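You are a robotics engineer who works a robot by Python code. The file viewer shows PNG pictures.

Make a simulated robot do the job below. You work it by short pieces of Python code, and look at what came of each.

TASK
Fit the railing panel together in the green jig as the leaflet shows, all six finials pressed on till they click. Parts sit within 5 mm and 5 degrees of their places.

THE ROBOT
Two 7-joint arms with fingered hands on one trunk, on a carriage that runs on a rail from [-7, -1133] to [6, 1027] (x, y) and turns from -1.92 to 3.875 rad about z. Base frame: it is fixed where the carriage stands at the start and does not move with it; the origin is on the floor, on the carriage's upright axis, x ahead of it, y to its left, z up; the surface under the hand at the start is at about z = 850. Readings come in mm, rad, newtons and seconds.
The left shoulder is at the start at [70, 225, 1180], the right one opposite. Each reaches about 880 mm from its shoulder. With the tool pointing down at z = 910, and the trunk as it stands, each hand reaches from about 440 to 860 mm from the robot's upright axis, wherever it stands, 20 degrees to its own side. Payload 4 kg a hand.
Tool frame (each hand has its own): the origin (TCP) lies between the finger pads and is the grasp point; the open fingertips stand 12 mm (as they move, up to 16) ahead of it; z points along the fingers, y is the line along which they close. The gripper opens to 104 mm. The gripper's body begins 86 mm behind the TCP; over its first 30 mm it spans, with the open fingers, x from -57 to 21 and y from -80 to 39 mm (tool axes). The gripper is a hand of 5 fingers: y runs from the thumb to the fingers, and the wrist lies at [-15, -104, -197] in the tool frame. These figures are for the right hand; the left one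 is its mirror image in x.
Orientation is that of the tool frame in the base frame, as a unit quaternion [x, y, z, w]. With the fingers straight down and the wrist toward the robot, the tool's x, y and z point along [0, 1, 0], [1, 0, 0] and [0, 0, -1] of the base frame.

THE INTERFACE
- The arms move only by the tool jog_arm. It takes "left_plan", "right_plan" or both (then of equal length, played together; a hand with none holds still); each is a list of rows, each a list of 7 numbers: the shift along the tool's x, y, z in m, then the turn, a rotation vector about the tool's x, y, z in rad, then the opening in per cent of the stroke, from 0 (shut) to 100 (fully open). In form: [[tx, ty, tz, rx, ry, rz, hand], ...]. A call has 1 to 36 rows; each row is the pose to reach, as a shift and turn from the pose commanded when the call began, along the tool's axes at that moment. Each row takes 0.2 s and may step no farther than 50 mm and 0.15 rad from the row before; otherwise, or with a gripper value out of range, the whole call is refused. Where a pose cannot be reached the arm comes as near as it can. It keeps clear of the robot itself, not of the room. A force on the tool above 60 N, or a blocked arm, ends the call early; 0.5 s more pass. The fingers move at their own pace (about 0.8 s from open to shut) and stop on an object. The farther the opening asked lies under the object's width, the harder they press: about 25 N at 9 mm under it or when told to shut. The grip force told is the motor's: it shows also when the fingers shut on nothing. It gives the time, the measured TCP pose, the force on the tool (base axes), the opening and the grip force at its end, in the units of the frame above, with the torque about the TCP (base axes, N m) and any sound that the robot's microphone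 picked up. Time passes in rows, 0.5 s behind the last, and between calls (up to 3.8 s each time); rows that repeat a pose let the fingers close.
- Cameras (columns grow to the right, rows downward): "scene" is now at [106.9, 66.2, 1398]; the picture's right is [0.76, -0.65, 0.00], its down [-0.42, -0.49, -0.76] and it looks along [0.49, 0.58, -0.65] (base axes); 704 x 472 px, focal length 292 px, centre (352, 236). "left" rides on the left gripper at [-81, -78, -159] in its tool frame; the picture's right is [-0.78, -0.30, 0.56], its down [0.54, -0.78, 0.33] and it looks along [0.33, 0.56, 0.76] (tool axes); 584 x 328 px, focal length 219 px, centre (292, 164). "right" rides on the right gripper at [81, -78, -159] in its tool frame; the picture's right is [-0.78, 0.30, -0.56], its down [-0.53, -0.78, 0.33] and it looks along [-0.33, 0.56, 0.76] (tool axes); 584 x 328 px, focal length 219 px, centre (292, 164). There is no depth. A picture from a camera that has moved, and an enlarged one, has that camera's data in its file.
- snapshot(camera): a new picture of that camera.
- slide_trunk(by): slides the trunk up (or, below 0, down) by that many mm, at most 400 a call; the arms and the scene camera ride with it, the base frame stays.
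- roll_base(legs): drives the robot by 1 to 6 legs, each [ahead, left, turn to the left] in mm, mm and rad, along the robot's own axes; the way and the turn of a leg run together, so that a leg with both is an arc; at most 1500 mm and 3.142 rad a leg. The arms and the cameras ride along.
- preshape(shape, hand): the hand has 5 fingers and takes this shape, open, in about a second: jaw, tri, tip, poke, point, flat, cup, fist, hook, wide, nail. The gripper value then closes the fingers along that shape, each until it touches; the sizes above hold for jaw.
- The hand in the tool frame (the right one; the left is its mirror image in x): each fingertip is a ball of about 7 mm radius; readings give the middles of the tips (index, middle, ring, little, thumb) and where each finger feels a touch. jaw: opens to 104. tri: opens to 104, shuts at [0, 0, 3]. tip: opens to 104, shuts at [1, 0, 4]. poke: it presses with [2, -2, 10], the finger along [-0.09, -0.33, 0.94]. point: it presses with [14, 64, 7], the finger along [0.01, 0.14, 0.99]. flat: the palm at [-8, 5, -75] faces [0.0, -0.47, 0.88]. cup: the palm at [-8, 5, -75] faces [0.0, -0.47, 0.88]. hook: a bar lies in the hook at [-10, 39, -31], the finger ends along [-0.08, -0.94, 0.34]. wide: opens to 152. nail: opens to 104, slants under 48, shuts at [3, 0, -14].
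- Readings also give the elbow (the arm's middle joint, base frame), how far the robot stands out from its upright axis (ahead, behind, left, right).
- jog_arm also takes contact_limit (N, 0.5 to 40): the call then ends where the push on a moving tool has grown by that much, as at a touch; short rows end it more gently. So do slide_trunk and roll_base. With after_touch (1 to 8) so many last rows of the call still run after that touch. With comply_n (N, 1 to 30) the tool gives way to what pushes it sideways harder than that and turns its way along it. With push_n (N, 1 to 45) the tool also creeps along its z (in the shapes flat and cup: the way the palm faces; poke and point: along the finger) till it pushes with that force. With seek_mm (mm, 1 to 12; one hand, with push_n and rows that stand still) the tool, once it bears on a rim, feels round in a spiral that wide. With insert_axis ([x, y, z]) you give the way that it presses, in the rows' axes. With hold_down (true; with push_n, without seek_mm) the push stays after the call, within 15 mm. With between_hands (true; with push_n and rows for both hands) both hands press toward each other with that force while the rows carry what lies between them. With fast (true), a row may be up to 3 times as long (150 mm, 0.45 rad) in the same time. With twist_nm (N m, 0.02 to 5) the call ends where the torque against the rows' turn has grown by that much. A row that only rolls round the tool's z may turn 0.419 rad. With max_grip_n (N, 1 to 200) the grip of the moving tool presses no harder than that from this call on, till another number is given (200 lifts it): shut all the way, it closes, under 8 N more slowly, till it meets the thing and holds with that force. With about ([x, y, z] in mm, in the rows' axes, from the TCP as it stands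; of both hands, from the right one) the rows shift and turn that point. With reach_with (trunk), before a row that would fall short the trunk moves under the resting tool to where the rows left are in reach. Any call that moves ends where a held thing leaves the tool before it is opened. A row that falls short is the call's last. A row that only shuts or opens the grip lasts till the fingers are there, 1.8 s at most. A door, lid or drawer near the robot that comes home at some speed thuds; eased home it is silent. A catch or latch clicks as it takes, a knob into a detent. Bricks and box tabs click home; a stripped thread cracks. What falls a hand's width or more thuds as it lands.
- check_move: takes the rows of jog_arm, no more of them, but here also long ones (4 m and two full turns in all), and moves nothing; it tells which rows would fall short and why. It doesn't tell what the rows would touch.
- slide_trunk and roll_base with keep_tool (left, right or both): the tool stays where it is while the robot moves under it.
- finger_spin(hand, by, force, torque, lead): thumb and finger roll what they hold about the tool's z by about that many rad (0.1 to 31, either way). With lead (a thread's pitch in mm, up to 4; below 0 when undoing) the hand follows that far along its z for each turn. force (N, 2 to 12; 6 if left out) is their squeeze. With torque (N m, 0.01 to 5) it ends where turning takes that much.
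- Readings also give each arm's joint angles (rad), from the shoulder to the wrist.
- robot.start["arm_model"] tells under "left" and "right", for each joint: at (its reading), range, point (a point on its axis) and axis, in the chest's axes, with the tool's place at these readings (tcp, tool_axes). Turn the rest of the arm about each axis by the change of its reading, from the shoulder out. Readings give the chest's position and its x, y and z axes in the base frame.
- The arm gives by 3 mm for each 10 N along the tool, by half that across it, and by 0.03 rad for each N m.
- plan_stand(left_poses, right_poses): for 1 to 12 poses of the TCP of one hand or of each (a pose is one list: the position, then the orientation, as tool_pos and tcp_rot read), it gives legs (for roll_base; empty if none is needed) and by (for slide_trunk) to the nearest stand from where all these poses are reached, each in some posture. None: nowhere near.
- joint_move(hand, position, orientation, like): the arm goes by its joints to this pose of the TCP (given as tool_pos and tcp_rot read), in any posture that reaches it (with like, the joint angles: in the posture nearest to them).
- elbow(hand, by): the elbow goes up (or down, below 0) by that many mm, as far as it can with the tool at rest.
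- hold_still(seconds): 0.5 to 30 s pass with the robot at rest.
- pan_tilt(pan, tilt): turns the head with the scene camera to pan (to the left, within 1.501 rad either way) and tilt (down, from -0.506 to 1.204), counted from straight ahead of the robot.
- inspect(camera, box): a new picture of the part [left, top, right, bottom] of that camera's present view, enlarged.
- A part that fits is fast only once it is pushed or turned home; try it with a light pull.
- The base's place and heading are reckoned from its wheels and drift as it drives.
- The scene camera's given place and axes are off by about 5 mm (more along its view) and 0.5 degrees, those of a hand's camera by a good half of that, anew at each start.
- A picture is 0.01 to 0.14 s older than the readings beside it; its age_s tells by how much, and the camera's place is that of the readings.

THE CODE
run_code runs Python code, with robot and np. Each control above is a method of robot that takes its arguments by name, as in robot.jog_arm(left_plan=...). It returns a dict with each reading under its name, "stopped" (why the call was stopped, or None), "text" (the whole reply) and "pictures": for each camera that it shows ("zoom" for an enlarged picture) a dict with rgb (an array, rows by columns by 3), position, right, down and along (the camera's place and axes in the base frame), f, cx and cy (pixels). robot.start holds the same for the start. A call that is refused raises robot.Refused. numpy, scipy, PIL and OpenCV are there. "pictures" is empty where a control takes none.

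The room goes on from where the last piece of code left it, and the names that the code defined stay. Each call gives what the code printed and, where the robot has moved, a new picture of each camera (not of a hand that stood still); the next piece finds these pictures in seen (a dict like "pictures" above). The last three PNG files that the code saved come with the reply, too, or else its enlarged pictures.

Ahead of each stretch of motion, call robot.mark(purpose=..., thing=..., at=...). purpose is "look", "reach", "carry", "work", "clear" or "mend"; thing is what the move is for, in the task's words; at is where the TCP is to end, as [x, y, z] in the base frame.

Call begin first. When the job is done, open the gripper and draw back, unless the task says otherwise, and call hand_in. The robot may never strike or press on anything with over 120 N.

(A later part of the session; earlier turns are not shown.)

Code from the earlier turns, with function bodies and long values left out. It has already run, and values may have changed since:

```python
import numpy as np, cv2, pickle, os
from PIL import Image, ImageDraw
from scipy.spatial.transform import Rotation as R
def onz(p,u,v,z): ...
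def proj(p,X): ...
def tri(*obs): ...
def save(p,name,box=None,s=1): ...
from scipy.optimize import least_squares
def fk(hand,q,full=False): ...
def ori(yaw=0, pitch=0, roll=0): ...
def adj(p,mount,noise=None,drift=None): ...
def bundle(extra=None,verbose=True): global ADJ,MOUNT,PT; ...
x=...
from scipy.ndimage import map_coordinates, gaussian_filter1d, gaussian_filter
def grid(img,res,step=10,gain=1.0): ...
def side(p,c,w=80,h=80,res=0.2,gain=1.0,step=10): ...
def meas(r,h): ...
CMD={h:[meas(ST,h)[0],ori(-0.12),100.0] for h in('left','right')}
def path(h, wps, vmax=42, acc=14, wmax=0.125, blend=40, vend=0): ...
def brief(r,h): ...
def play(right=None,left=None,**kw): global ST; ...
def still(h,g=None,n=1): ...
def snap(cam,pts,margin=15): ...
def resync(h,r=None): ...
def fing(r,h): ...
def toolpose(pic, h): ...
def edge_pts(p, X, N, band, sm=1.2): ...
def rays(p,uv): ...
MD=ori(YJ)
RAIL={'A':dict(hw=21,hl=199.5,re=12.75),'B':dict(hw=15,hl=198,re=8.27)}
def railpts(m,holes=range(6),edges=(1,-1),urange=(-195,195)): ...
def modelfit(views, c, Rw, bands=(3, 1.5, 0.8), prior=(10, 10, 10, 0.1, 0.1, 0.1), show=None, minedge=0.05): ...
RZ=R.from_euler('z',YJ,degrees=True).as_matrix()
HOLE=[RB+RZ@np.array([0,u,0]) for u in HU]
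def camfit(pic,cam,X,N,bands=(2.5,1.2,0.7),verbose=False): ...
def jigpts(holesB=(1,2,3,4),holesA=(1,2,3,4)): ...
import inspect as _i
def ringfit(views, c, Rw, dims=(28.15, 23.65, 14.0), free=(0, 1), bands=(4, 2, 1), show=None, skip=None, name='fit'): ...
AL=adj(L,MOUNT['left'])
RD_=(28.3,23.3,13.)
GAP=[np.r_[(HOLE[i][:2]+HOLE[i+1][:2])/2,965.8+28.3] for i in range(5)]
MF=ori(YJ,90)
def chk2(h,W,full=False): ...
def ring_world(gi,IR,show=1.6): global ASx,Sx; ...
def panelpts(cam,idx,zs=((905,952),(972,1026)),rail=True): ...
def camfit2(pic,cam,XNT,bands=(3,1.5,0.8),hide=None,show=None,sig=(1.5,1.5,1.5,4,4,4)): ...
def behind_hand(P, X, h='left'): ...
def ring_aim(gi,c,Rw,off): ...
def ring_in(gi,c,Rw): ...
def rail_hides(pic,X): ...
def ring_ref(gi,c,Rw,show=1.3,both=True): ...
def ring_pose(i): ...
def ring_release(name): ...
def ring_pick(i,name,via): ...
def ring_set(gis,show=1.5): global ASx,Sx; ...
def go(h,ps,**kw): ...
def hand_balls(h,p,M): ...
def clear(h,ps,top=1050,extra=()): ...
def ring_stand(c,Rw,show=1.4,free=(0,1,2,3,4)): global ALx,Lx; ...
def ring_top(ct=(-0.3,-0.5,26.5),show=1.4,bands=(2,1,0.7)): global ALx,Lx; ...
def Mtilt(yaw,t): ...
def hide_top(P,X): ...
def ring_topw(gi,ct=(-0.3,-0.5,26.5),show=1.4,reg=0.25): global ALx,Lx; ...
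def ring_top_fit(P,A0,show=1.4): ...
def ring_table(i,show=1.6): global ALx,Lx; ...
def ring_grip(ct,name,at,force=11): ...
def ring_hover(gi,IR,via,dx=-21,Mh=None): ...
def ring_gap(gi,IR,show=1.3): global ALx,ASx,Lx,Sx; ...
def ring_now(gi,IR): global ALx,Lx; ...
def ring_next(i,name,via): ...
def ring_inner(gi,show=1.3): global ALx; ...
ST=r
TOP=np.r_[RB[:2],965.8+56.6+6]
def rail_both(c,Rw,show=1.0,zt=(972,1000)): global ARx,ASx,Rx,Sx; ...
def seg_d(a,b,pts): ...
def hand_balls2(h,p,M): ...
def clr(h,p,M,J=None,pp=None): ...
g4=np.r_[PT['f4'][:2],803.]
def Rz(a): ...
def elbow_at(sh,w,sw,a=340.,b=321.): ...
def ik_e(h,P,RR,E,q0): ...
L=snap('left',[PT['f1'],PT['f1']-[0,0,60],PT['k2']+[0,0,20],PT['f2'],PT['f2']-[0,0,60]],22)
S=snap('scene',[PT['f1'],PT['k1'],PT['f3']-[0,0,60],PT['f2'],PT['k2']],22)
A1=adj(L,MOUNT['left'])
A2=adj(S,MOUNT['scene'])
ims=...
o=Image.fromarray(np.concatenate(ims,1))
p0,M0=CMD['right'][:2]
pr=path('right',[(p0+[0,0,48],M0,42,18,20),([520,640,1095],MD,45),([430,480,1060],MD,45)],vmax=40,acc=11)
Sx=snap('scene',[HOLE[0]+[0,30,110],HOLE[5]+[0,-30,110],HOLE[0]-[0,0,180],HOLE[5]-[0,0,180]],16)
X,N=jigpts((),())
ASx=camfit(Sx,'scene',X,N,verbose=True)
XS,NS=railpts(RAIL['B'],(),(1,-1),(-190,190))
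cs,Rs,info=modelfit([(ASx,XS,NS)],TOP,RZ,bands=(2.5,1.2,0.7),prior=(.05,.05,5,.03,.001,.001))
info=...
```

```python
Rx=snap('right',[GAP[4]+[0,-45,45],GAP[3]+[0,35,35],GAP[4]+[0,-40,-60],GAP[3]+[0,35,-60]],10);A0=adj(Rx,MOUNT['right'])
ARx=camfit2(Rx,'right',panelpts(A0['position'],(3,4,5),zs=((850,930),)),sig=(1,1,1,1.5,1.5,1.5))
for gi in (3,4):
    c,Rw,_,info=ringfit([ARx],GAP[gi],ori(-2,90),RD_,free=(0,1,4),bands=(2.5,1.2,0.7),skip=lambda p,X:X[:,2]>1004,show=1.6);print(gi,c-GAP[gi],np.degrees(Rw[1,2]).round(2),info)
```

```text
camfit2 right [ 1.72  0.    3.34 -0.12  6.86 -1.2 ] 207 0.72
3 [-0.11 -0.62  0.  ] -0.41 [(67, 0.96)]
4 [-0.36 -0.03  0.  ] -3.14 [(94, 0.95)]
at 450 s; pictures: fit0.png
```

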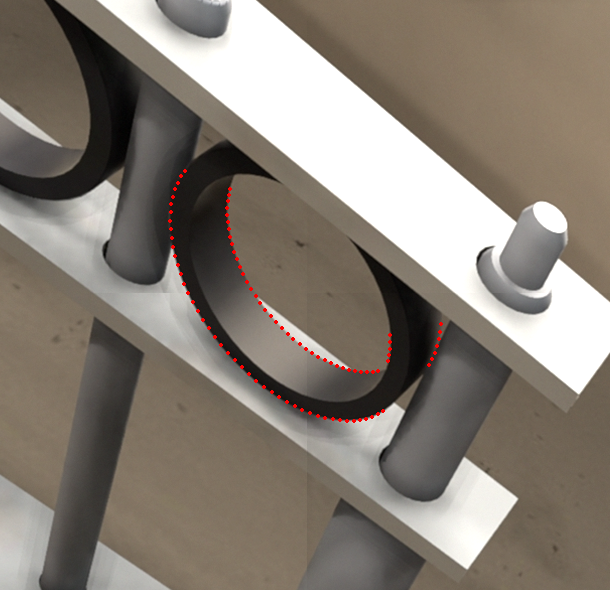

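```python
HD,YB=-0.95,980.
chN=np.array([4,YB,1238.]);Q=Rz(HD);M4=ori(-110);sh=chN+Q@np.array([70,225,0.])
qprev=np.array([1.3,1.2,-2.0,1.0,-0.35,1.0,1.2]);QS={}
for z in (804,860,950,1030,1105):
    P=np.r_[g4[:2],z];w=P+M4@np.array([15,-104,-197.]);E,L_=elbow_at(sh,w,np.radians(55))
    q,e_,ee,mg=ik_e('left',Q.T@(P-chN),Q.T@M4,Q.T@(E-chN),qprev);qprev=q;QS[z]=q
    J=fk('left',q,True)[2]@Q.T+chN;print(z,q,round(e_,1),round(mg,2),J[3].round(),[(round(a),b) for a,b in clr('left',P,M4,J)[:3]])
ch=np.array(ST['chest position']);qa=np.array(ST['left_joint angles']);qb=QS[1105]
Ppre=np.array([4,787.2,0])+Q.T@(np.r_[g4[:2],1105]-[4,YB,0]);Mpre=Q.T@M4;print(Ppre,fk('left',qb)[0]+ch)
for t in np.linspace(0,1,9):
    P,RR,J=fk('left',qa+(qb-qa)*t,True);print(round(t,2),(P+ch).round(),RR[:,2].round(2),[(round(a),b) for a,b in clr('left',P+ch,RR,J+ch)[:2]])
```

```text
804 [ 1.32  1.05 -2.06  0.93 -0.38  0.86  1.43] 0.0 0.5 [ 563. 1077. 1184.] [(21, 'tt-leaf'), (22, 'thumb-leaf'), (27, 'cam-panel')]
860 [ 1.58  1.11 -2.25  1.07 -0.4   0.86  1.51] 0.0 0.31 [ 566. 1094. 1226.] [(27, 'cam-panel'), (48, 'tt-leaf'), (50, 'thumb-leaf')]
950 [ 1.99  1.14 -2.55  1.2  -0.42  0.92  1.64] 0.2 0.02 [ 560. 1114. 1284.] [(65, 'cam-panel'), (72, 'idxPIP-panel'), (80, 'palm-panel')]
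1030 [ 2.2   1.17 -2.55  1.23 -0.56  1.06  1.81] 2.0 0.02 [ 552. 1131. 1308.] [(79, 'idxPIP-panel'), (81, 'ft-panel'), (94, 'midPIP-panel')]
1105 [ 2.35  1.15 -2.55  1.2  -0.6   1.2   1.91] 3.1 0.02 [ 545. 1135. 1332.] [(102, 'ft-panel'), (120, 'idxPIP-panel'), (124, 'tt-panel')]
[ 549.58 1277.61 1105.  ] [ 551.9  1277.84 1106.07]
0.0 [ 566. 1161.  939.] [ 0.45 -0.02 -0.89] [(172, 'ft-leaf'), (175, 'idxPIP-panel')]
0.12 [ 625. 1178. 1020.] [ 0.71 -0.05 -0.7 ] [(169, 'ft-leaf'), (177, 'cam-panel')]
0.25 [ 653. 1170. 1102.] [ 0.86 -0.17 -0.48] [(193, 'tt-leaf'), (194, 'cam-panel')]
0.38 [ 652. 1145. 1163.] [ 0.87 -0.37 -0.32] [(206, 'tt-panel'), (208, 'thumb-panel')]
0.5 [ 633. 1118. 1190.] [ 0.76 -0.56 -0.32] [(195, 'tt-panel'), (205, 'thumb-panel')]
0.62 [ 606. 1109. 1181.] [ 0.58 -0.66 -0.48] [(185, 'tt-panel'), (191, 'ft-panel')]
0.75 [ 584. 1132. 1150.] [ 0.38 -0.57 -0.73] [(181, 'ft-panel'), (198, 'tt-panel')]
0.88 [ 567. 1190. 1119.] [ 0.19 -0.32 -0.93] [(210, 'ft-panel'), (228, 'idxPIP-panel')]
1.0 [ 552. 1278. 1106.] [-0.01  0.   -1.  ] [(254, 'litPIP-leaf'), (259, 'ft-leaf')]
at 450 s; pictures: none, as the robot has not moved
```

```python
P=np.r_[g4[:2],1105];w=P+M4@np.array([15,-104,-197.]);E,L_=elbow_at(sh,w,np.radians(75))
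qb,e_,ee,mg=ik_e('left',Q.T@(P-chN),Q.T@M4,Q.T@(E-chN),QS[1105]);print(qb,mg)
robot.mark(purpose='reach',thing='spear finial 1',at=[721,821,804])
r=robot.joint_move(hand='left',position=Ppre.tolist(),orientation=R.from_matrix(Mpre).as_quat().tolist(),like=qb.tolist());ST=r
CMD['left']=[Ppre.copy(),Mpre.copy(),CMD['left'][2]];brief(r,'left');print(r['left_joint angles'],r['left_elbow'])
```

```text
[ 2.29  1.2  -2.41  1.22 -0.7   1.22  1.96] 0.15937468783995445
left t 455.1 pos [ 549.4 1277.  1105.8] err [-0.18 -0.61  0.8 ] rot err mrad [-2.5   1.32  0.18] F [0.8, 0.2, 0.2] T [-0.02, 0.01, 0.0] w 41.2 grip 0.2 stop None
[2.271, 1.213, -2.368, 1.223, -0.723, 1.236, 1.97] [185.8, 1324.6, 1310.8]
at 455 s; pictures: scene, left
```

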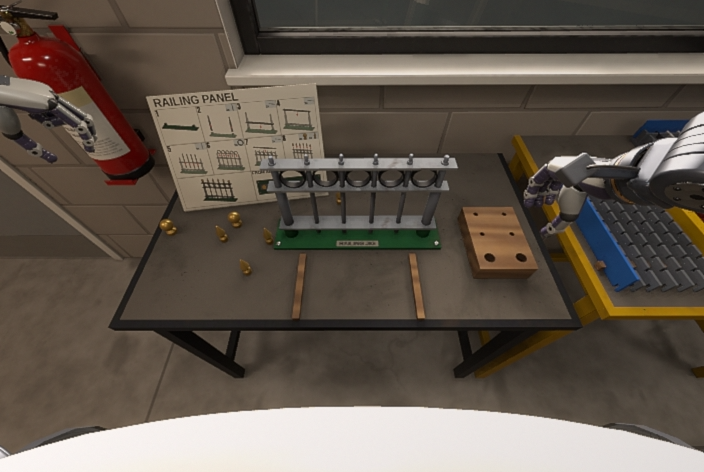

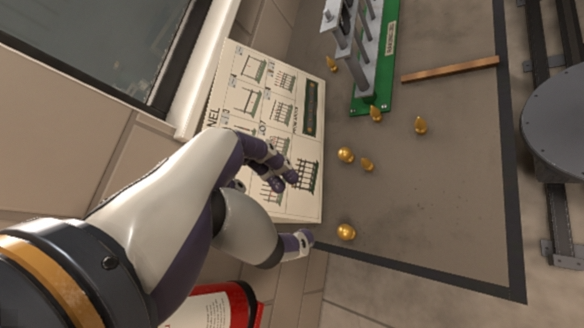

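```python
a=adj(seen['scene'],MOUNT['scene']);b=adj(seen['left'],MOUNT['left'])
X,e_=tri((a,131,166),(b,247,310));print(X,e_,np.hypot(X[0]-4,X[1]-980))
print(onz(a,45,45,1150),onz(a,60,70,1100))
```

```text
[ 877.7  1521.75  774.48] [13.0, 13.0] 1028.0251340596176
[ 863.   1470.92 1150.  ] [ 855.32 1473.64 1100.  ]
at 455 s; pictures: none, as the robot has not moved
```

```python
r=robot.roll_base(legs=[[0,193,0],[0,0,-0.95]],keep_tool='right');ST=r;print(r['text'])
r=robot.pan_tilt(pan=0.8,tilt=0.92);ST=r
```

```text
time_s: 467.2
left_tool_pos: [722.7, 823.6, 1104.9]
left_tcp_rot: [0.985, -0.171, -0.001, 0.001]
left_contact_force: [0.4, 1.1, 0.2]
left_wrist_torque: [-0.03, -0.01, -0.01]
left_grip_width: 41.2
left_grasp_force: 0.2
left_shape: tri
left_fingertips: [[-8.3, 27.9, 5.3], [7.4, 28.3, 4.3], [25.6, -6.7, -55.3], [35.8, -8.1, -62.1], [-0.2, -28.8, 3.3]]
left_joint angles: [2.248, 1.22, -2.328, 1.225, -0.744, 1.244, 1.983]
left_elbow: [549.9, 1147.4, 1306.9]
right_tool_pos: [433.3, 482.2, 1059.8]
right_tcp_rot: [0.709, 0.705, -0.002, 0.0]
right_contact_force: [0.3, -0.6, -0.1]
right_wrist_torque: [-0.03, -0.01, -0.02]
right_grip_width: 45.2
right_grasp_force: 0.2
right_shape: jaw
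right_fingertips: [[6.0, 29.5, 3.9], [-10.8, 30.2, 4.1], [-27.3, 30.1, -0.3], [-42.8, 32.5, -11.4], [0.2, -31.3, 2.9]]
right_joint angles: [1.501, 0.23, -1.379, 1.203, 1.433, -1.066, 0.014]
right_elbow: [8.7, 486.6, 1216.8]
trunk travel left (down, up): [-731.0, 209.0]
robot x, y, heading: [7.2, 979.2, -0.95]
stands out: [1963.0, 289.0, 644.0, 1473.0]
chest position: [6.3, 980.5, 1234.8]
chest axes: [[0.5823, -0.813, -0.0001], [0.813, 0.5823, 0.0], [0.0001, -0.0001, 1.0]]
head pan, tilt: [-0.002, 0.949]
at 469 s; pictures: scene, left
```

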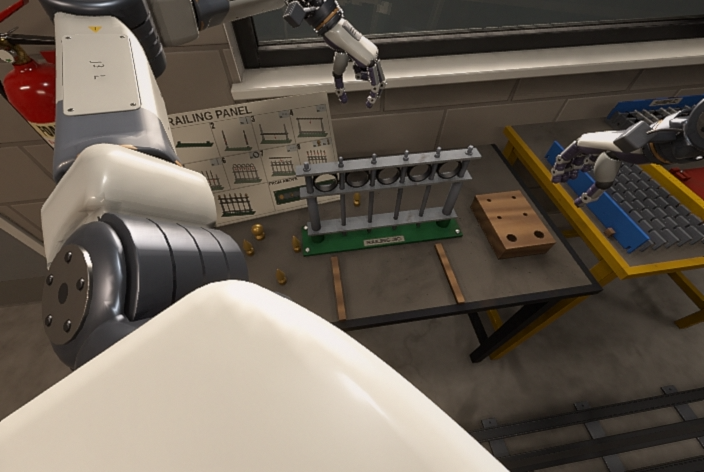

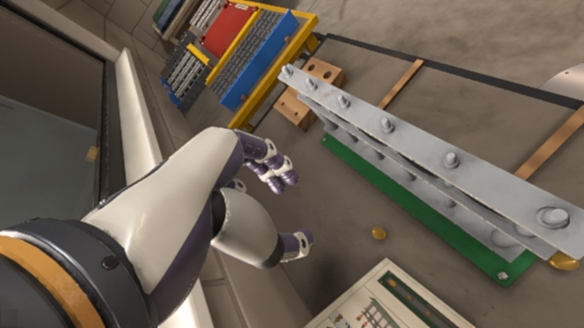

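```python
resync('left');resync('right')
TIP=np.array([[*HOLE[i][:2],1045.0 if i in(0,5) else 1049.0] for i in range(6)])
Sx=snap('scene',[HOLE[0]+[0,30,110],HOLE[5]+[0,-30,110],HOLE[0]-[0,0,180],HOLE[5]-[0,0,180]],16)
Lx=snap('left',[TIP[0]+[0,25,0],TIP[5],g4-[0,0,25],TIP[0]-[0,-30,250]],16)
for nm,pic,cam in (('a',Sx,'scene'),('b',Lx,'left')):
    A=adj(pic,MOUNT[cam]);im=Image.fromarray(np.clip(pic['rgb']*1.2,0,255).astype(np.uint8));dr=ImageDraw.Draw(im)
    XS,NS=railpts(RAIL['B'],(),(1,-1),(-198,198))
    for u,v in proj(A,np.r_[TIP,PT['f4'][None],TOP+XS[::4]@RZ.T]): dr.ellipse([u-2,v-2,u+2,v+2],fill=(255,0,0))
    print(im.size);im.save(nm+'.png')
```

```text
(1398, 828)
(1902, 1314)
at 469 s; pictures: a.png, b.png
```

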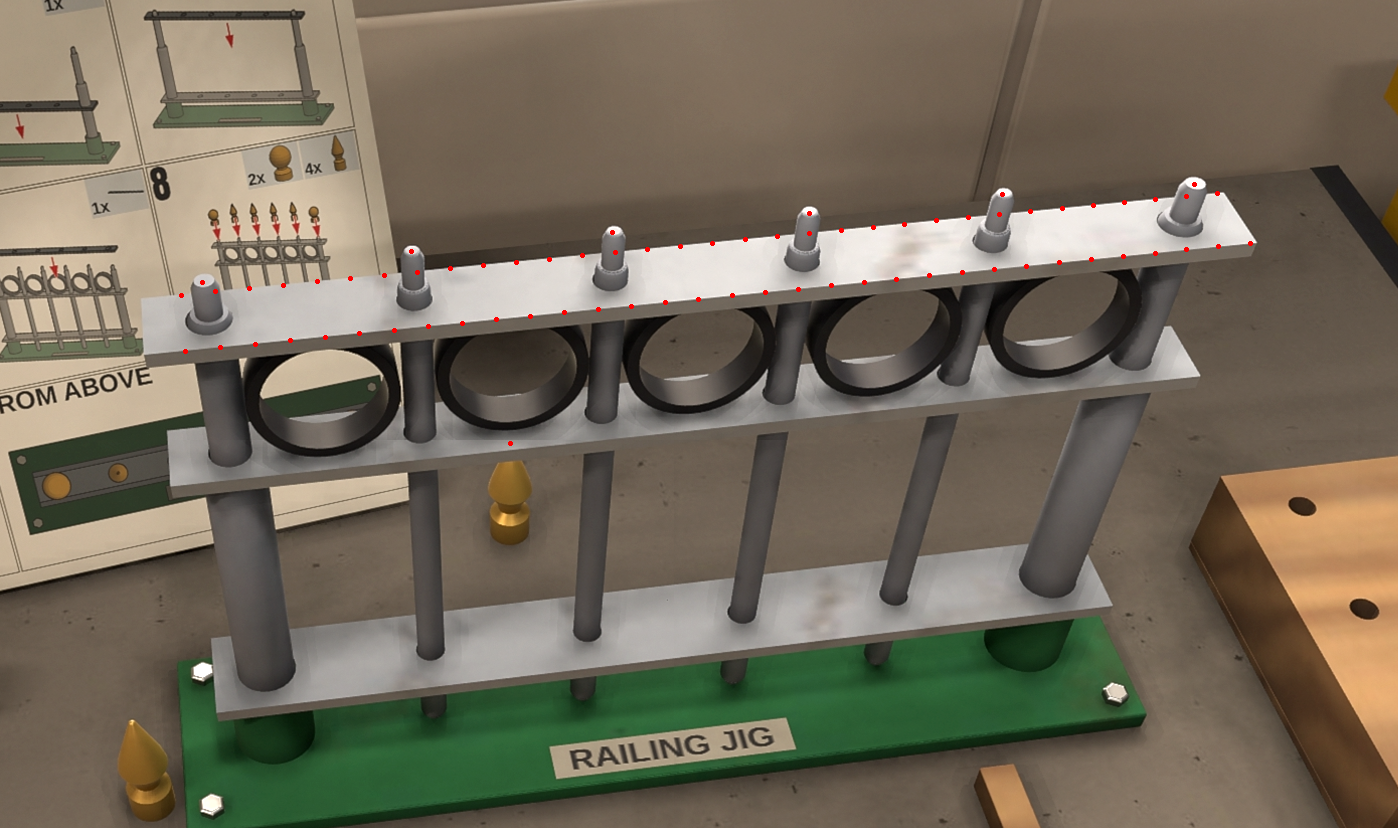

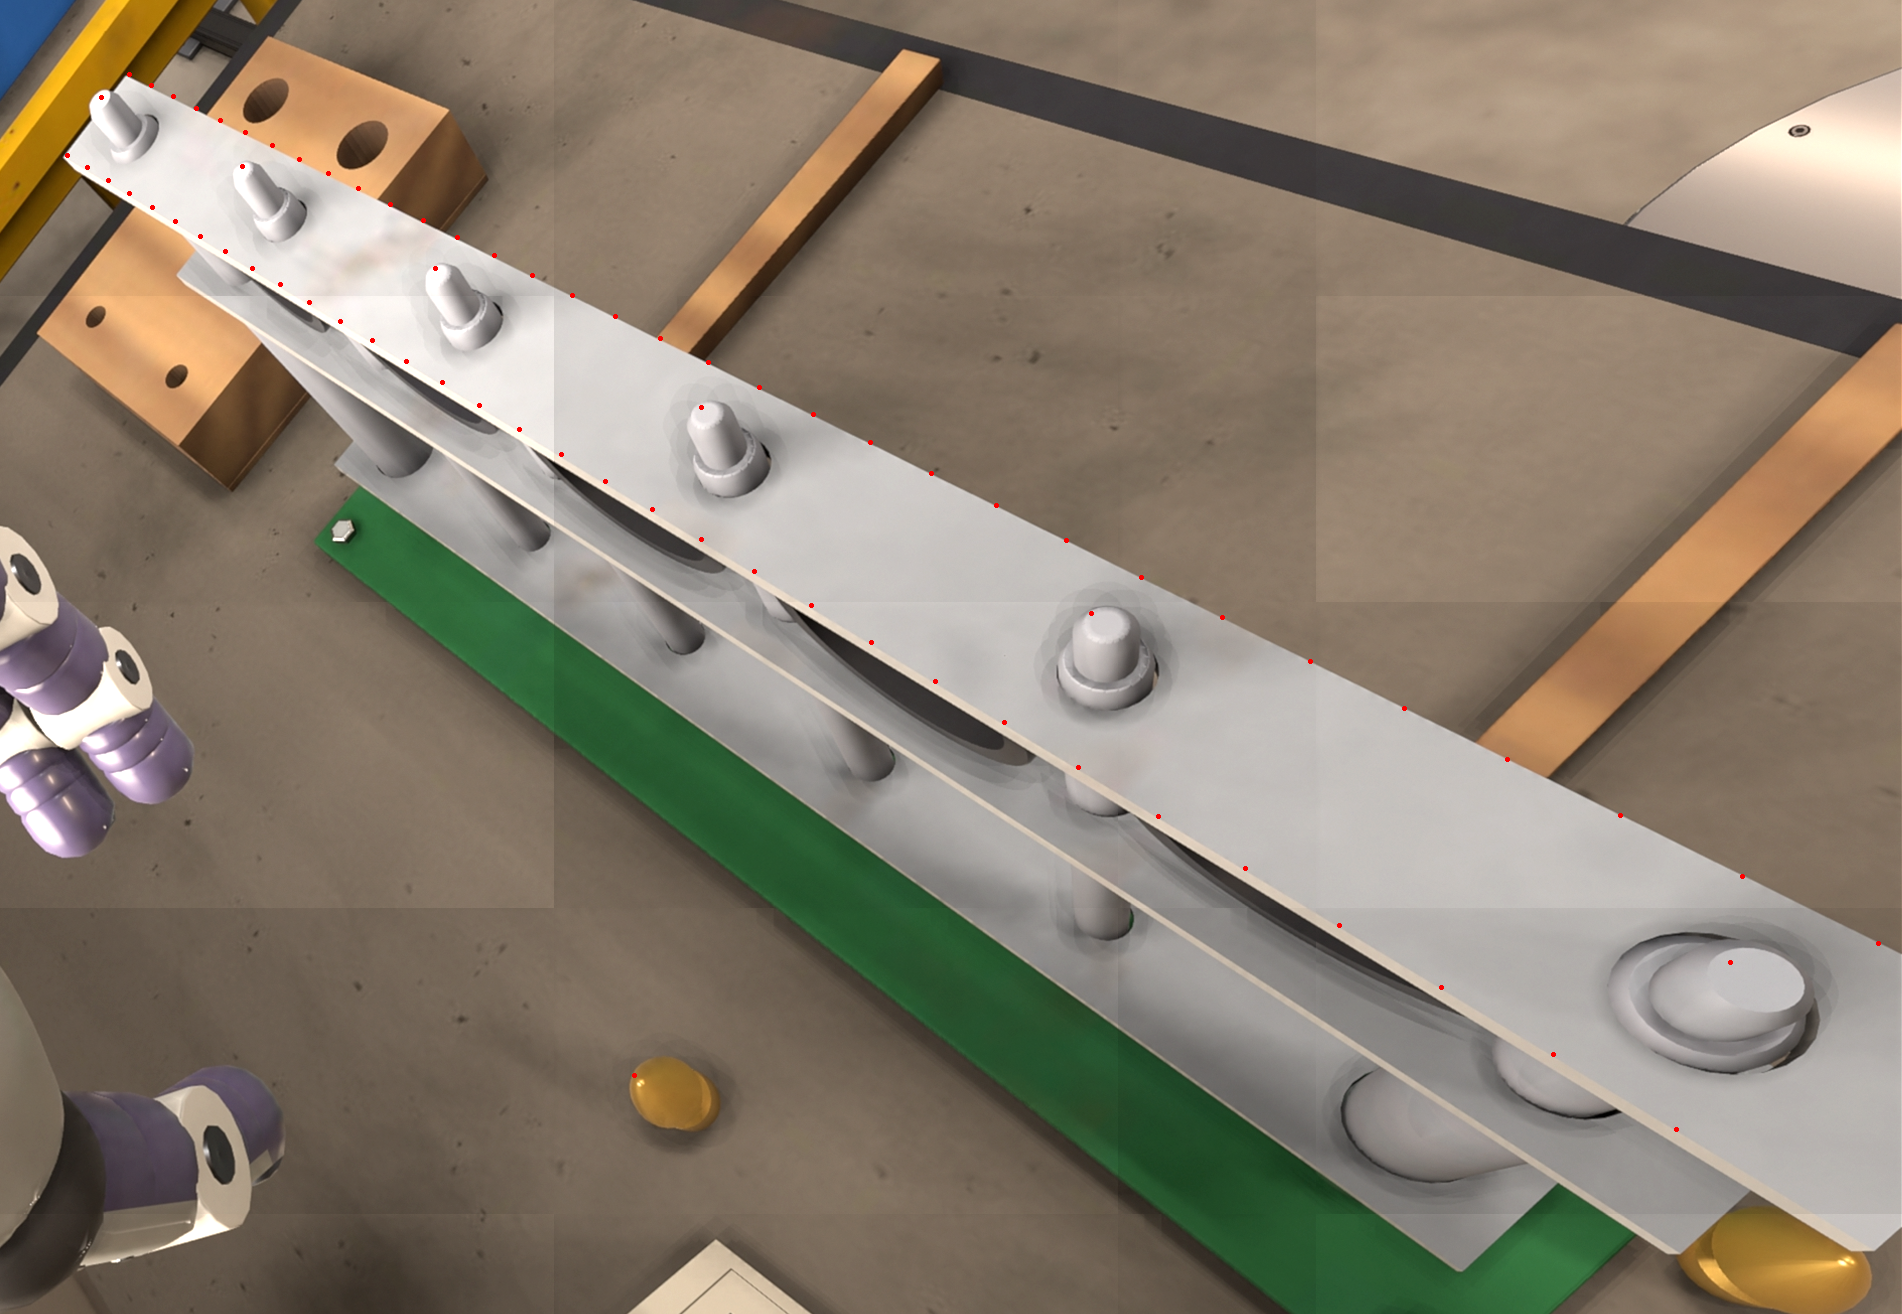

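```python
M4=ori(-110,2.5)
def arm_now(h='left',pp=None):
    p,M=meas(ST,h);J=np.zeros((7,3));J[3]=ST[h+'_elbow'];J[5]=p+M@np.array([15*(1 if h=='left' else -1),-104,-197.])
    print('elbow',J[3],ST[h+'_joint angles'],[(round(a),b) for a,b in clr(h,p,M,J,pp)[:5]])
r=go('left',path('left',[([721,821,925],M4,33)],vmax=36,acc=10));arm_now()
```

```text
left t 470.9 pos [720.1 821.1 924. ] err [-0.9  0.1 -1. ] rot err mrad [ 0.71 -1.65  3.34] F [-0.1, 0.0, -0.2] T [0.0, 0.01, -0.01] w 35.1 grip 0.0 stop None
    {"left joints allow a turn about the tool's z of": [5.236, -0.698]}
elbow [ 563.2 1133.  1239.6] [1.66, 1.223, -2.108, 1.171, -0.599, 0.949, 1.681] [(47, 'cam-panel'), (68, 'idxPIP-panel'), (79, 'palm-panel'), (80, 'tt-leaf'), (81, 'thumb-leaf')]
at 471 s; pictures: scene, left
```

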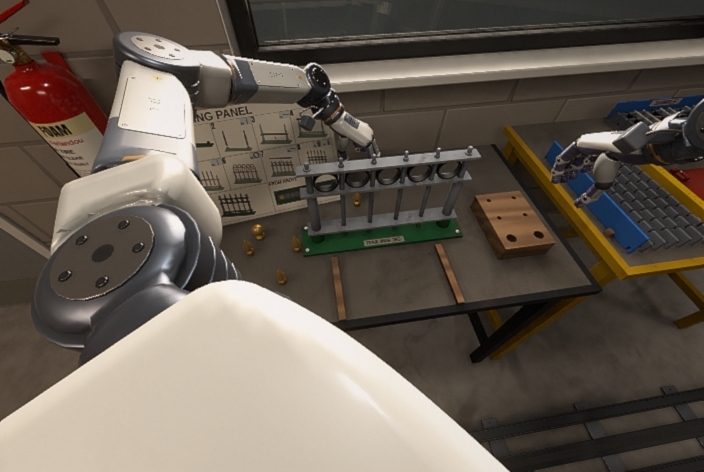

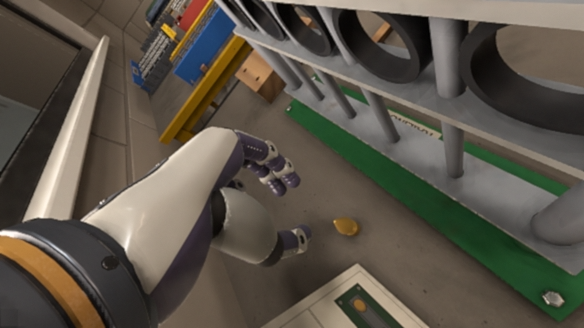

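```python
SPEAR=np.array([(0,0),(10,0),(10,14),(6,18.5),(6,21.5),(11,30),(1.2,58.6),(0,59.6)],float)
BALLP=np.array([(0,0),(13,0),(13,10),(7,15),(7,17.9)]+[(15.75*np.cos(t),32+15.75*np.sin(t)) for t in np.radians(np.arange(-55,91,7.25))],float)
def lathe_sil(o,prof,n=120):
    # o: camera in the part's frame; outline points and their tangents
    X=[];T=[];th=np.linspace(0,2*np.pi,n,endpoint=False);U=np.stack([np.cos(th),np.sin(th),0*th],1);ez=np.array([0,0,1.])
    Nn=[]
    for (r0,z0),(r1,z1) in zip(prof[:-1],prof[1:]):
        v=np.array([z1-z0,r0-r1]);Nn.append(v/np.linalg.norm(v))
    ro=np.hypot(*o[:2]);ao=np.arctan2(o[1],o[0])
    for k,((r0,z0),(r1,z1)) in enumerate(zip(prof[:-1],prof[1:])):
        nr,nz=Nn[k]
        if abs(nr)>1e-3:
            cs=(nr*r0+nz*(z0-o[2]))/(nr*ro)
            if abs(cs)<1:
                for sg in(1,-1):
                    a=ao+sg*np.arccos(cs);u=np.array([np.cos(a),np.sin(a),0]);L_=np.hypot(r1-r0,z1-z0)
                    for t in (np.arange(int(L_/1.2)+1)+.5)/(int(L_/1.2)+1): X.append(u*(r0+t*(r1-r0))+ez*(z0+t*(z1-z0)));T.append((u*(r1-r0)+ez*(z1-z0))/L_)
        if k+1<len(Nn) and r1>0.5 and Nn[k][0]*Nn[k+1][1]-Nn[k][1]*Nn[k+1][0]>0:
            P=U*r1+ez*z1;V=o-P;f0=((U*Nn[k][0]+ez*Nn[k][1])*V).sum(1);f1=((U*Nn[k+1][0]+ez*Nn[k+1][1])*V).sum(1)
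            step=max(1,int(round(1.2/(r1*2*np.pi/n))))
            for j in np.where(f0*f1<0)[0][::step]: X.append(P[j]);T.append(np.cross(ez,U[j]))
    X=np.array(X);T=np.array(T);V=X-o;V/=np.linalg.norm(V,axis=1)[:,None];S_=X[:,None]+V[:,None]*np.arange(-70,70,0.5)[None,:,None]
    zz=prof[1:,1]+np.arange(len(prof)-1)*1e-6;rr=np.interp(S_[...,2],zz,prof[1:,0],left=-9,right=-9)
    keep=((rr-np.hypot(S_[...,0],S_[...,1])>0.35)&(S_[...,2]>0.3)).sum(1)==0
    return X[keep],T[keep]
def gold(p):
    if '_g' not in p:
        f=gaussian_filter(p['rgb'].astype(np.float32),(1.0,1.0,0));g=(f[...,0]-f[...,2])/(f[...,0]+f[...,2]+25);g=np.clip(g,0.12,0.5)*300
        q=dict(p);q['_f']=np.stack([g,g,g],-1)/30;p['_g']=q['_f']
    q=dict(p);q['_f']=p['_g'];return q
def lathefit(views,c,Rw,prof,free=(0,1,2),bands=(4,2,1),skip=None,show=None,reg=(0.02,0.02,0.02,0.05,0.05),piv=20.):
    c0=np.array(c,float);x=np.zeros(5);free=list(free);ez=np.array([0,0,piv])
    def un(x):
        Rn=Rw@R.from_rotvec([x[3]/25,x[4]/25,0]).as_matrix();return c0+x[:3]+Rw@ez-Rn@ez,Rn
    for band in bands:
        E=[];c,Rn=un(x)
        for p in views:
            Xl,Tl=lathe_sil(Rn.T@(p['position']-c),prof);X=c+Xl@Rn.T;T=Tl@Rn.T
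            if skip is not None: k=~skip(p,X,Xl);Xl,X,T=Xl[k],X[k],T[k]
            N=np.cross(T,X-p['position']);N/=np.linalg.norm(N,axis=1)[:,None]
            q,ok,m=edge_pts(gold(p),X,N,band);ok&=m>0.06
            if ok.sum()>3: E.append((p,Xl[ok],N[ok],rays(p,q[ok]),np.linalg.norm(X[ok]-p['position'],axis=1)))
        def f(z):
            y=x.copy();y[free]=z;c,Rn=un(y);e=[]
            for p,Xl,N,w,L0 in E:
                X=c+Xl@Rn.T-p['position'];t=(X*w).sum(1);e.append(((X-w*t[:,None])*N).sum(1)*L0/t)
            return np.r_[np.concatenate(e),z*np.array(reg)[free]]
        s=least_squares(f,x[free],loss='cauchy',f_scale=max(0.2,band/5));x[free]=s.x
    c,Rn=un(x);k=0;info=[]
    for p,Xl,*_ in E: e=s.fun[k:k+len(Xl)];k+=len(Xl);info.append((len(Xl),round(float((np.abs(e)<0.35).mean()),2)))
    if show:
        for i,(p,Xl,*_) in enumerate(E):
            uv=proj(p,c+Xl@Rn.T);lo=np.maximum(uv.min(0)-130,0).astype(int);hi=np.minimum(uv.max(0)+130,p['rgb'].shape[1::-1]).astype(int)
            im=Image.fromarray(np.clip(p['rgb'][lo[1]:hi[1],lo[0]:hi[0]]*show,0,255).astype(np.uint8));im=im.resize((im.width*2,im.height*2),Image.BICUBIC);dr=ImageDraw.Draw(im)
            for u,v in (uv-lo)*2: dr.ellipse([u-1.5,v-1.5,u+1.5,v+1.5],fill=(0,0,255))
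            im.save('fit%d.png'%i)
    return c,Rn,info
b4=np.r_[PT['f4'][:2],779.7]
Sx=snap('scene',[b4,b4+[0,0,60]],25);ASx=adj(Sx,MOUNT['scene']);Lx=snap('left',[b4,b4+[0,0,60]],30);ALx=adj(Lx,MOUNT['left'])
print(lathefit([ASx],b4,np.eye(3),SPEAR,free=(0,1))[::2])
print(lathefit([ALx],b4+[0,0,2],np.eye(3),SPEAR,free=(0,1))[::2])
c,_,info=lathefit([ALx,ASx],b4,np.eye(3),SPEAR,show=1.3);print(c,info)
```

```text
(array([719.62, 821.51, 779.7 ]), [(128, 0.72)])
(array([719.84, 824.11, 781.7 ]), [(138, 0.77)])
[720.75 821.57 777.89] [(127, 0.4), (131, 0.51)]
at 471 s; pictures: fit0.png, fit1.png
```

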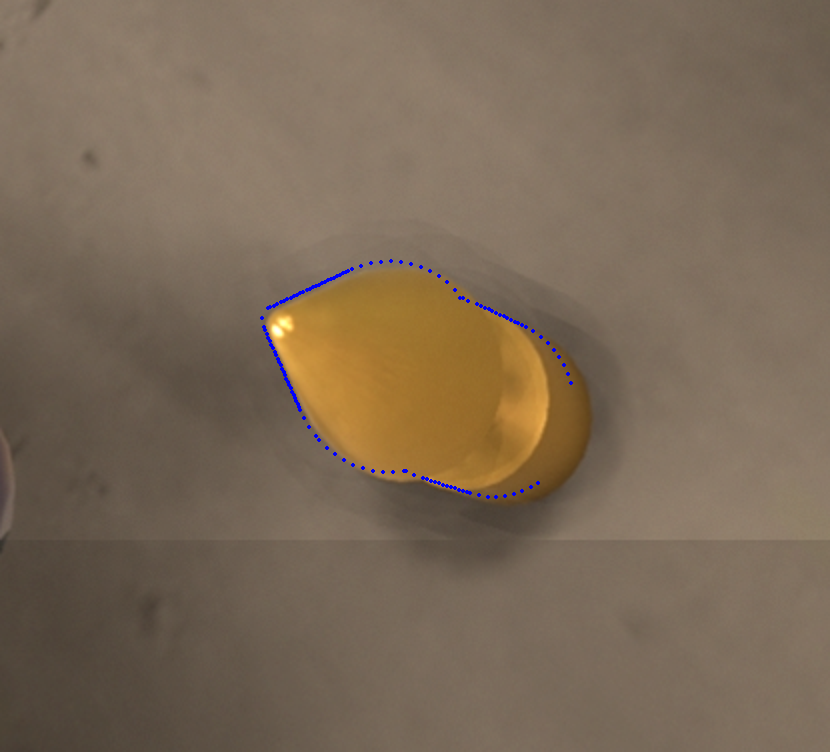

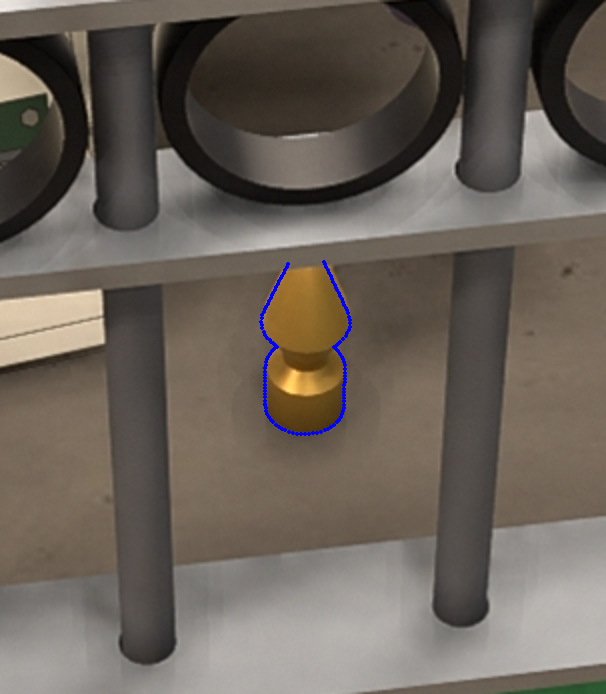

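```python
LB=np.array([-1.0,1.2,1.8])
def adjL(pic):
    A=adj(pic,MOUNT['left']);p,M=toolpose(pic,'left');A['position']=A['position']+M@LB;return A
def intool(pic):
    A=adjL(pic);p,M=toolpose(pic,'left');A['position']=M.T@(A['position']-p)
    for k in ('right','down','along'): A[k]=M.T@A[k]
    return A
r=go('left',path('left',[([720,822,838],M4,32)],vmax=22,acc=8));arm_now()
def fin_table(b,prof,show=1.3):
    global Lx,ALx
    Lx=snap('left',[b,b+[0,0,60]],45);ALx=adjL(Lx);p,M=toolpose(Lx,'left')
    c,_,info=lathefit([ALx],b,np.eye(3),prof,free=(0,1,2),show=show,reg=(0.02,0.02,0.25,0,0));ct=M.T@(c-p);print('base',c,'in tool',ct,info);return c,p,M
c,p,M=fin_table(np.array([719.5,822.5,780.0]),SPEAR)
```

```text
left t 472.7 pos [719.2 823.  837.2] err [-0.8  1.  -0.8] rot err mrad [ 0.7  -1.7   1.37] F [-1.4, -0.8, 1.1] T [-0.01, 0.01, 0.02] w 34.8 grip 0.0 stop None
    {"left joints allow a turn about the tool's z of": [0.873, -0.698]}
elbow [ 565.8 1099.3 1204.1] [1.417, 1.122, -2.087, 1.028, -0.396, 0.864, 1.457] [(34, 'cam-panel'), (37, 'tt-leaf'), (38, 'thumb-leaf'), (42, 'palm-leaf'), (48, 'wrist-leaf')]
base [718.97 826.02 784.35] in tool [-2.71 -3.01 53.26] [(139, 0.92)]
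at 473 s; pictures: scene, left, fit0.png
```

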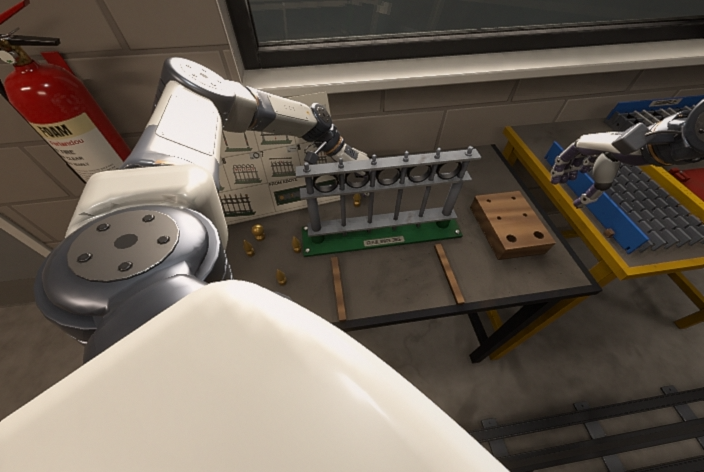

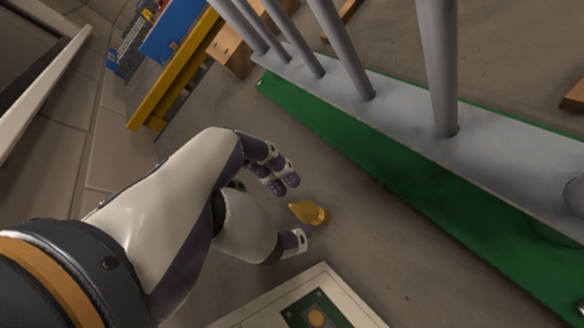

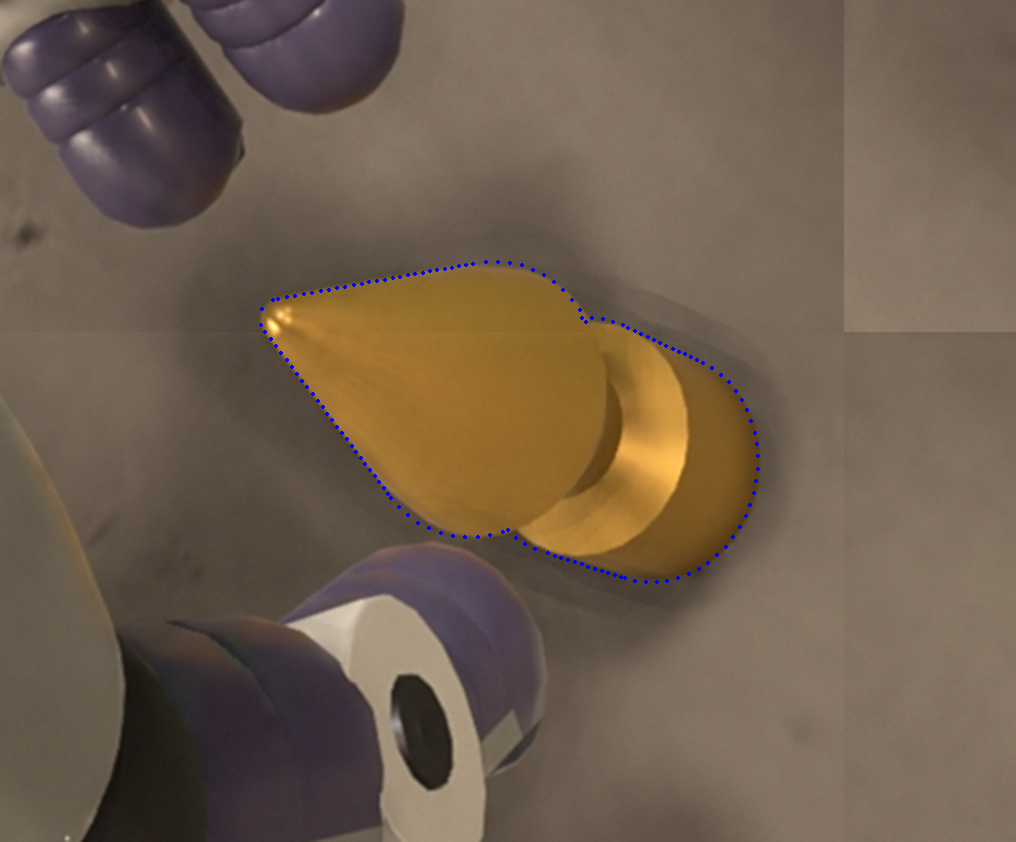

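```python
def grow(prof,d=0.2):
    q=prof.copy();q[1:-1,0]+=d;q[0:2,1]-=d*0.5;q[-1,1]+=d;return q
SP2,BP2=grow(SPEAR),grow(BALLP)
c,_,info=lathefit([ALx],np.array([719.8,824,780.3]),np.eye(3),SP2,free=(0,1,2),reg=(0.02,0.02,0.05,0,0));print('free z',c,info)
c,_,info=lathefit([ALx],np.array([719.8,824,780.3]),np.eye(3),SP2,free=(0,1));print(c,info)
def fin_grip(c,p,M,hn,op,yc=1.2,force=7):
    # c: foot as seen from the hand pose p,M
    p0,M0=CMD['left'][:2];g=p0+(c+[0,0,hn]-M@np.array([0.2,yc,3.6])-p);print('shift',g-p0)
    r=go('left',path('left',[(g+[0,0,18],M0,op,10,5),(g,M0,op,9)],acc=5));print('touch before',r.get('left_touch'))
    r=play(left=still('left',0,2),max_grip_n=force);fing(r,'left');return r
def fin_hand(prof,hn,guess=None,show=1.3,free=(0,1,2,3,4)):
    global Lx
    p,M=meas(ST,'left');R0=np.diag([1.,-1,-1]) if guess is None else guess[1];c0=np.array([0.2,1.2,3.6])-R0[:,2]*hn if guess is None else guess[0]
    Lx=snap('left',[p+M@c0,p+M@(c0+R0[:,2]*60)],40);At=intool(Lx)
    def skip(pic,X,Xl): return (Xl[:,2]>hn-7)&(Xl[:,2]<hn+9)
    c,Rn,info=lathefit([At],c0,R0,prof,free=free,bands=(3,1.5,0.8),show=show,skip=skip,reg=(0.02,0.02,0.6,0.05,0.05),piv=hn)
    print('foot in tool',c,'neck',c+Rn[:,2]*hn,'lean deg',np.degrees(Rn[:2,2]),info);return c,Rn
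r=fin_grip(c,p,M,20.5,30);arm_now();IF=fin_hand(SP2,20.5)
```

```text
free z [719.7  824.45 781.63] [(138, 0.88)]
[720.1  823.56 780.3 ] [(138, 0.86)]
shift [ -0.88   0.51 -33.34]
left t 474.0 pos [718.7 822.2 805. ] err [-0.42 -0.31  0.34] rot err mrad [ 0.71 -1.65  3.34] F [-0.4, 0.4, -0.1] T [0.01, 0.04, -0.01] w 31.9 grip 0.1 stop None
    {"left joints allow a turn about the tool's z of": [0.698, -0.698]}
touch before None
left t 476.0 pos [718.6 822.7 804.7] err [-0.52  0.19  0.04] rot err mrad [ 0.71 -1.65  3.34] F [-0.7, 0.1, 0.1] T [-0.01, 0.02, -0.03] w 8.2 grip 7.6 stop None
    {'left_mean force': [-0.14, 0.16, 0.36], 'left_touch': [[-6.2, 6.8, 1.5], [4.2, 8.3, 10.6], None, None, [0.1, -7.6, 2.3]], "left joints allow a turn about the tool's z of": [0.698, -0.698]}
   tips [[-8.8, 8.1, 4.1], [7.4, 10.8, 4.0], [26.0, -8.0, -61.5], [36.3, -8.0, -67.1], [-0.3, -12.9, 3.8]] touch [[-6.2, 6.8, 1.5], [4.2, 8.3, 10.6], None, None, [0.1, -7.6, 2.3]] meanF [-0.14, 0.16, 0.36]
elbow [ 563.7 1088.9 1181. ] [1.307, 1.072, -2.046, 0.942, -0.33, 0.859, 1.379] [(22, 'tt-leaf'), (23, 'thumb-leaf'), (26, 'palm-leaf'), (27, 'cam-panel'), (32, 'wrist-leaf')]
foot in tool [-1.71 -1.4  24.08] neck [-0.6   0.41  3.69] lean deg [3.09 5.07] [(113, 0.85)]
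at 476 s; pictures: scene, left, fit0.png
```

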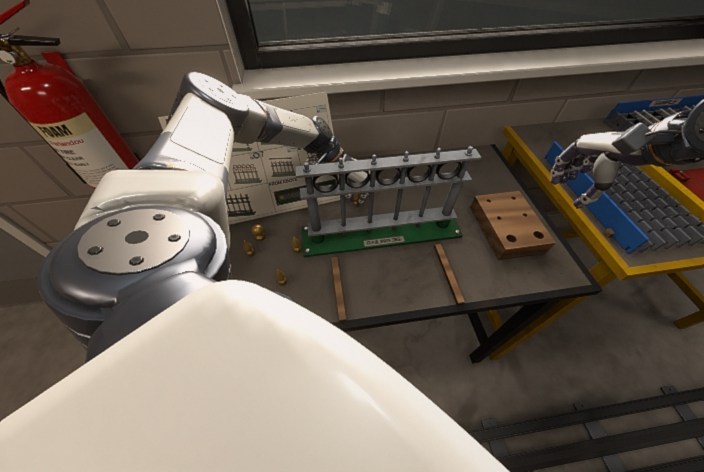

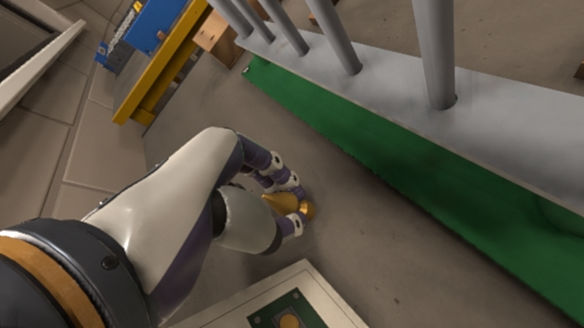

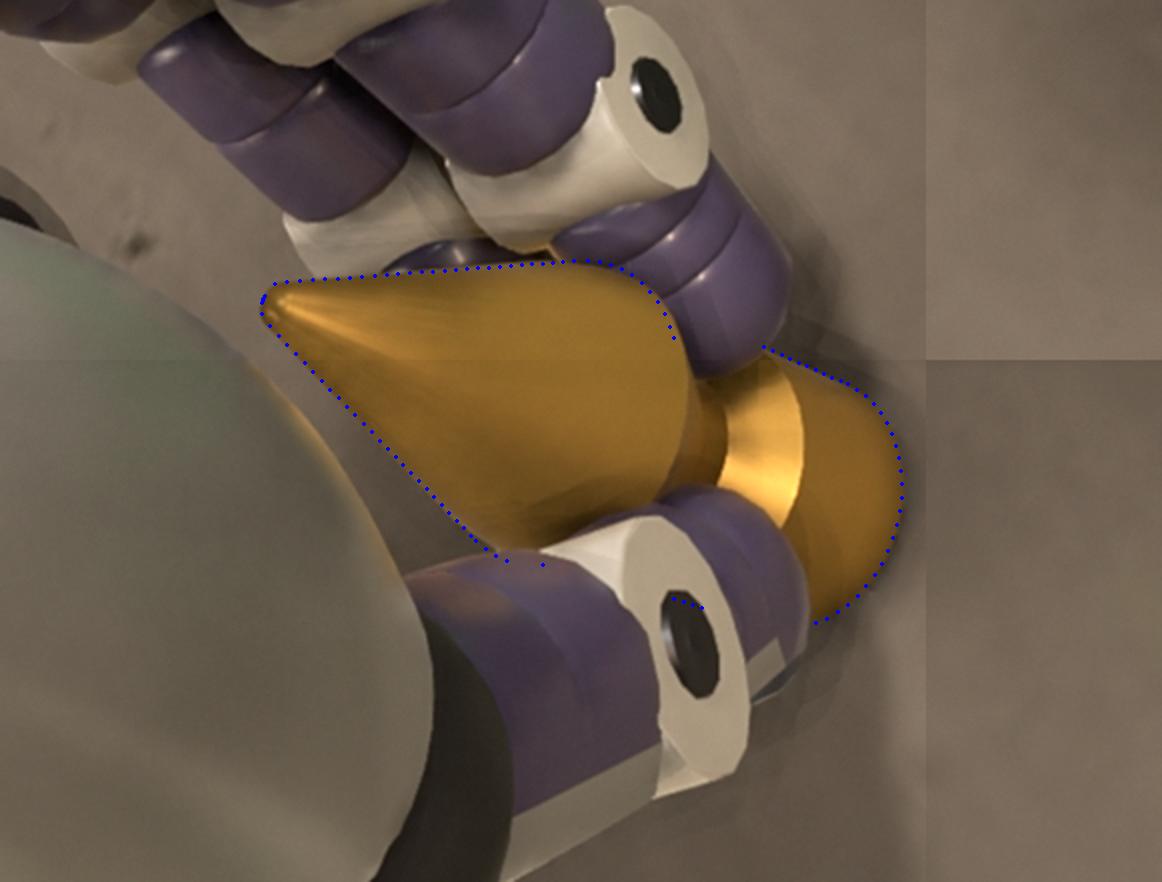

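```python
robot.mark(purpose='carry',thing='spear finial 1',at=(TIP[4]+[0,0,9]).tolist())
p0,M0=CMD['left'][:2]
r=play(left=[(p0,M0,0)]+path('left',[(p0+[0,0,40],M0,0,14)],acc=7),max_grip_n=13);fing(r,'left')
IF=fin_hand(SP2,20.5,guess=IF)
def fin_aim(IF,target,yaw=None):
    M0=CMD['left'][1] if yaw is None else ori(yaw,2.5);a=M0@IF[1][:,2];M1=R.from_rotvec(np.cross(a,[0,0,1])).as_matrix()@M0
    return np.array(target,float)-M1@IF[0],M1
p1,M1=fin_aim(IF,TIP[4]+[0,0,7],-105)
W=[(p0+[0,-3,240],M0,0),([665,745,1112],M1,0),(p1+[0,0,16],M1,0,None,14),(p1,M1,0,10)]
ps=path('left',W,vmax=38,acc=9);print(len(ps),chk2('left',ps),min(clr('left',q[0],q[1])[0] for q in ps))
```

```text
left t 477.6 pos [719.8 823.3 845.1] err [0.68 0.79 0.44] rot err mrad [ 0.71 -1.65  3.34] F [0.5, 0.3, -0.8] T [0.0, 0.02, 0.0] w 5.7 grip 13.5 stop None
    {'left_touch': [[-6.2, 7.7, 0.0], [4.9, 7.3, 10.0], None, None, [0.1, -7.2, 2.3]], "left joints allow a turn about the tool's z of": [0.873, -0.698]}
   tips [[-9.2, 8.3, 4.0], [9.0, 10.5, 4.6], [24.9, -5.2, -65.2], [36.4, -4.9, -71.3], [-1.2, -10.6, 3.1]] touch [[-6.2, 7.7, 0.0], [4.9, 7.3, 10.0], None, None, [0.1, -7.2, 2.3]] meanF None
foot in tool [-2.23 -1.34 24.08] neck [-0.01  0.84  3.82] lean deg [6.22 6.08] [(104, 0.88)]
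19 every row is in reach (np.float64(18.412321208200275), 'tt-panel')
at 478 s; pictures: scene, left, fit0.png
```

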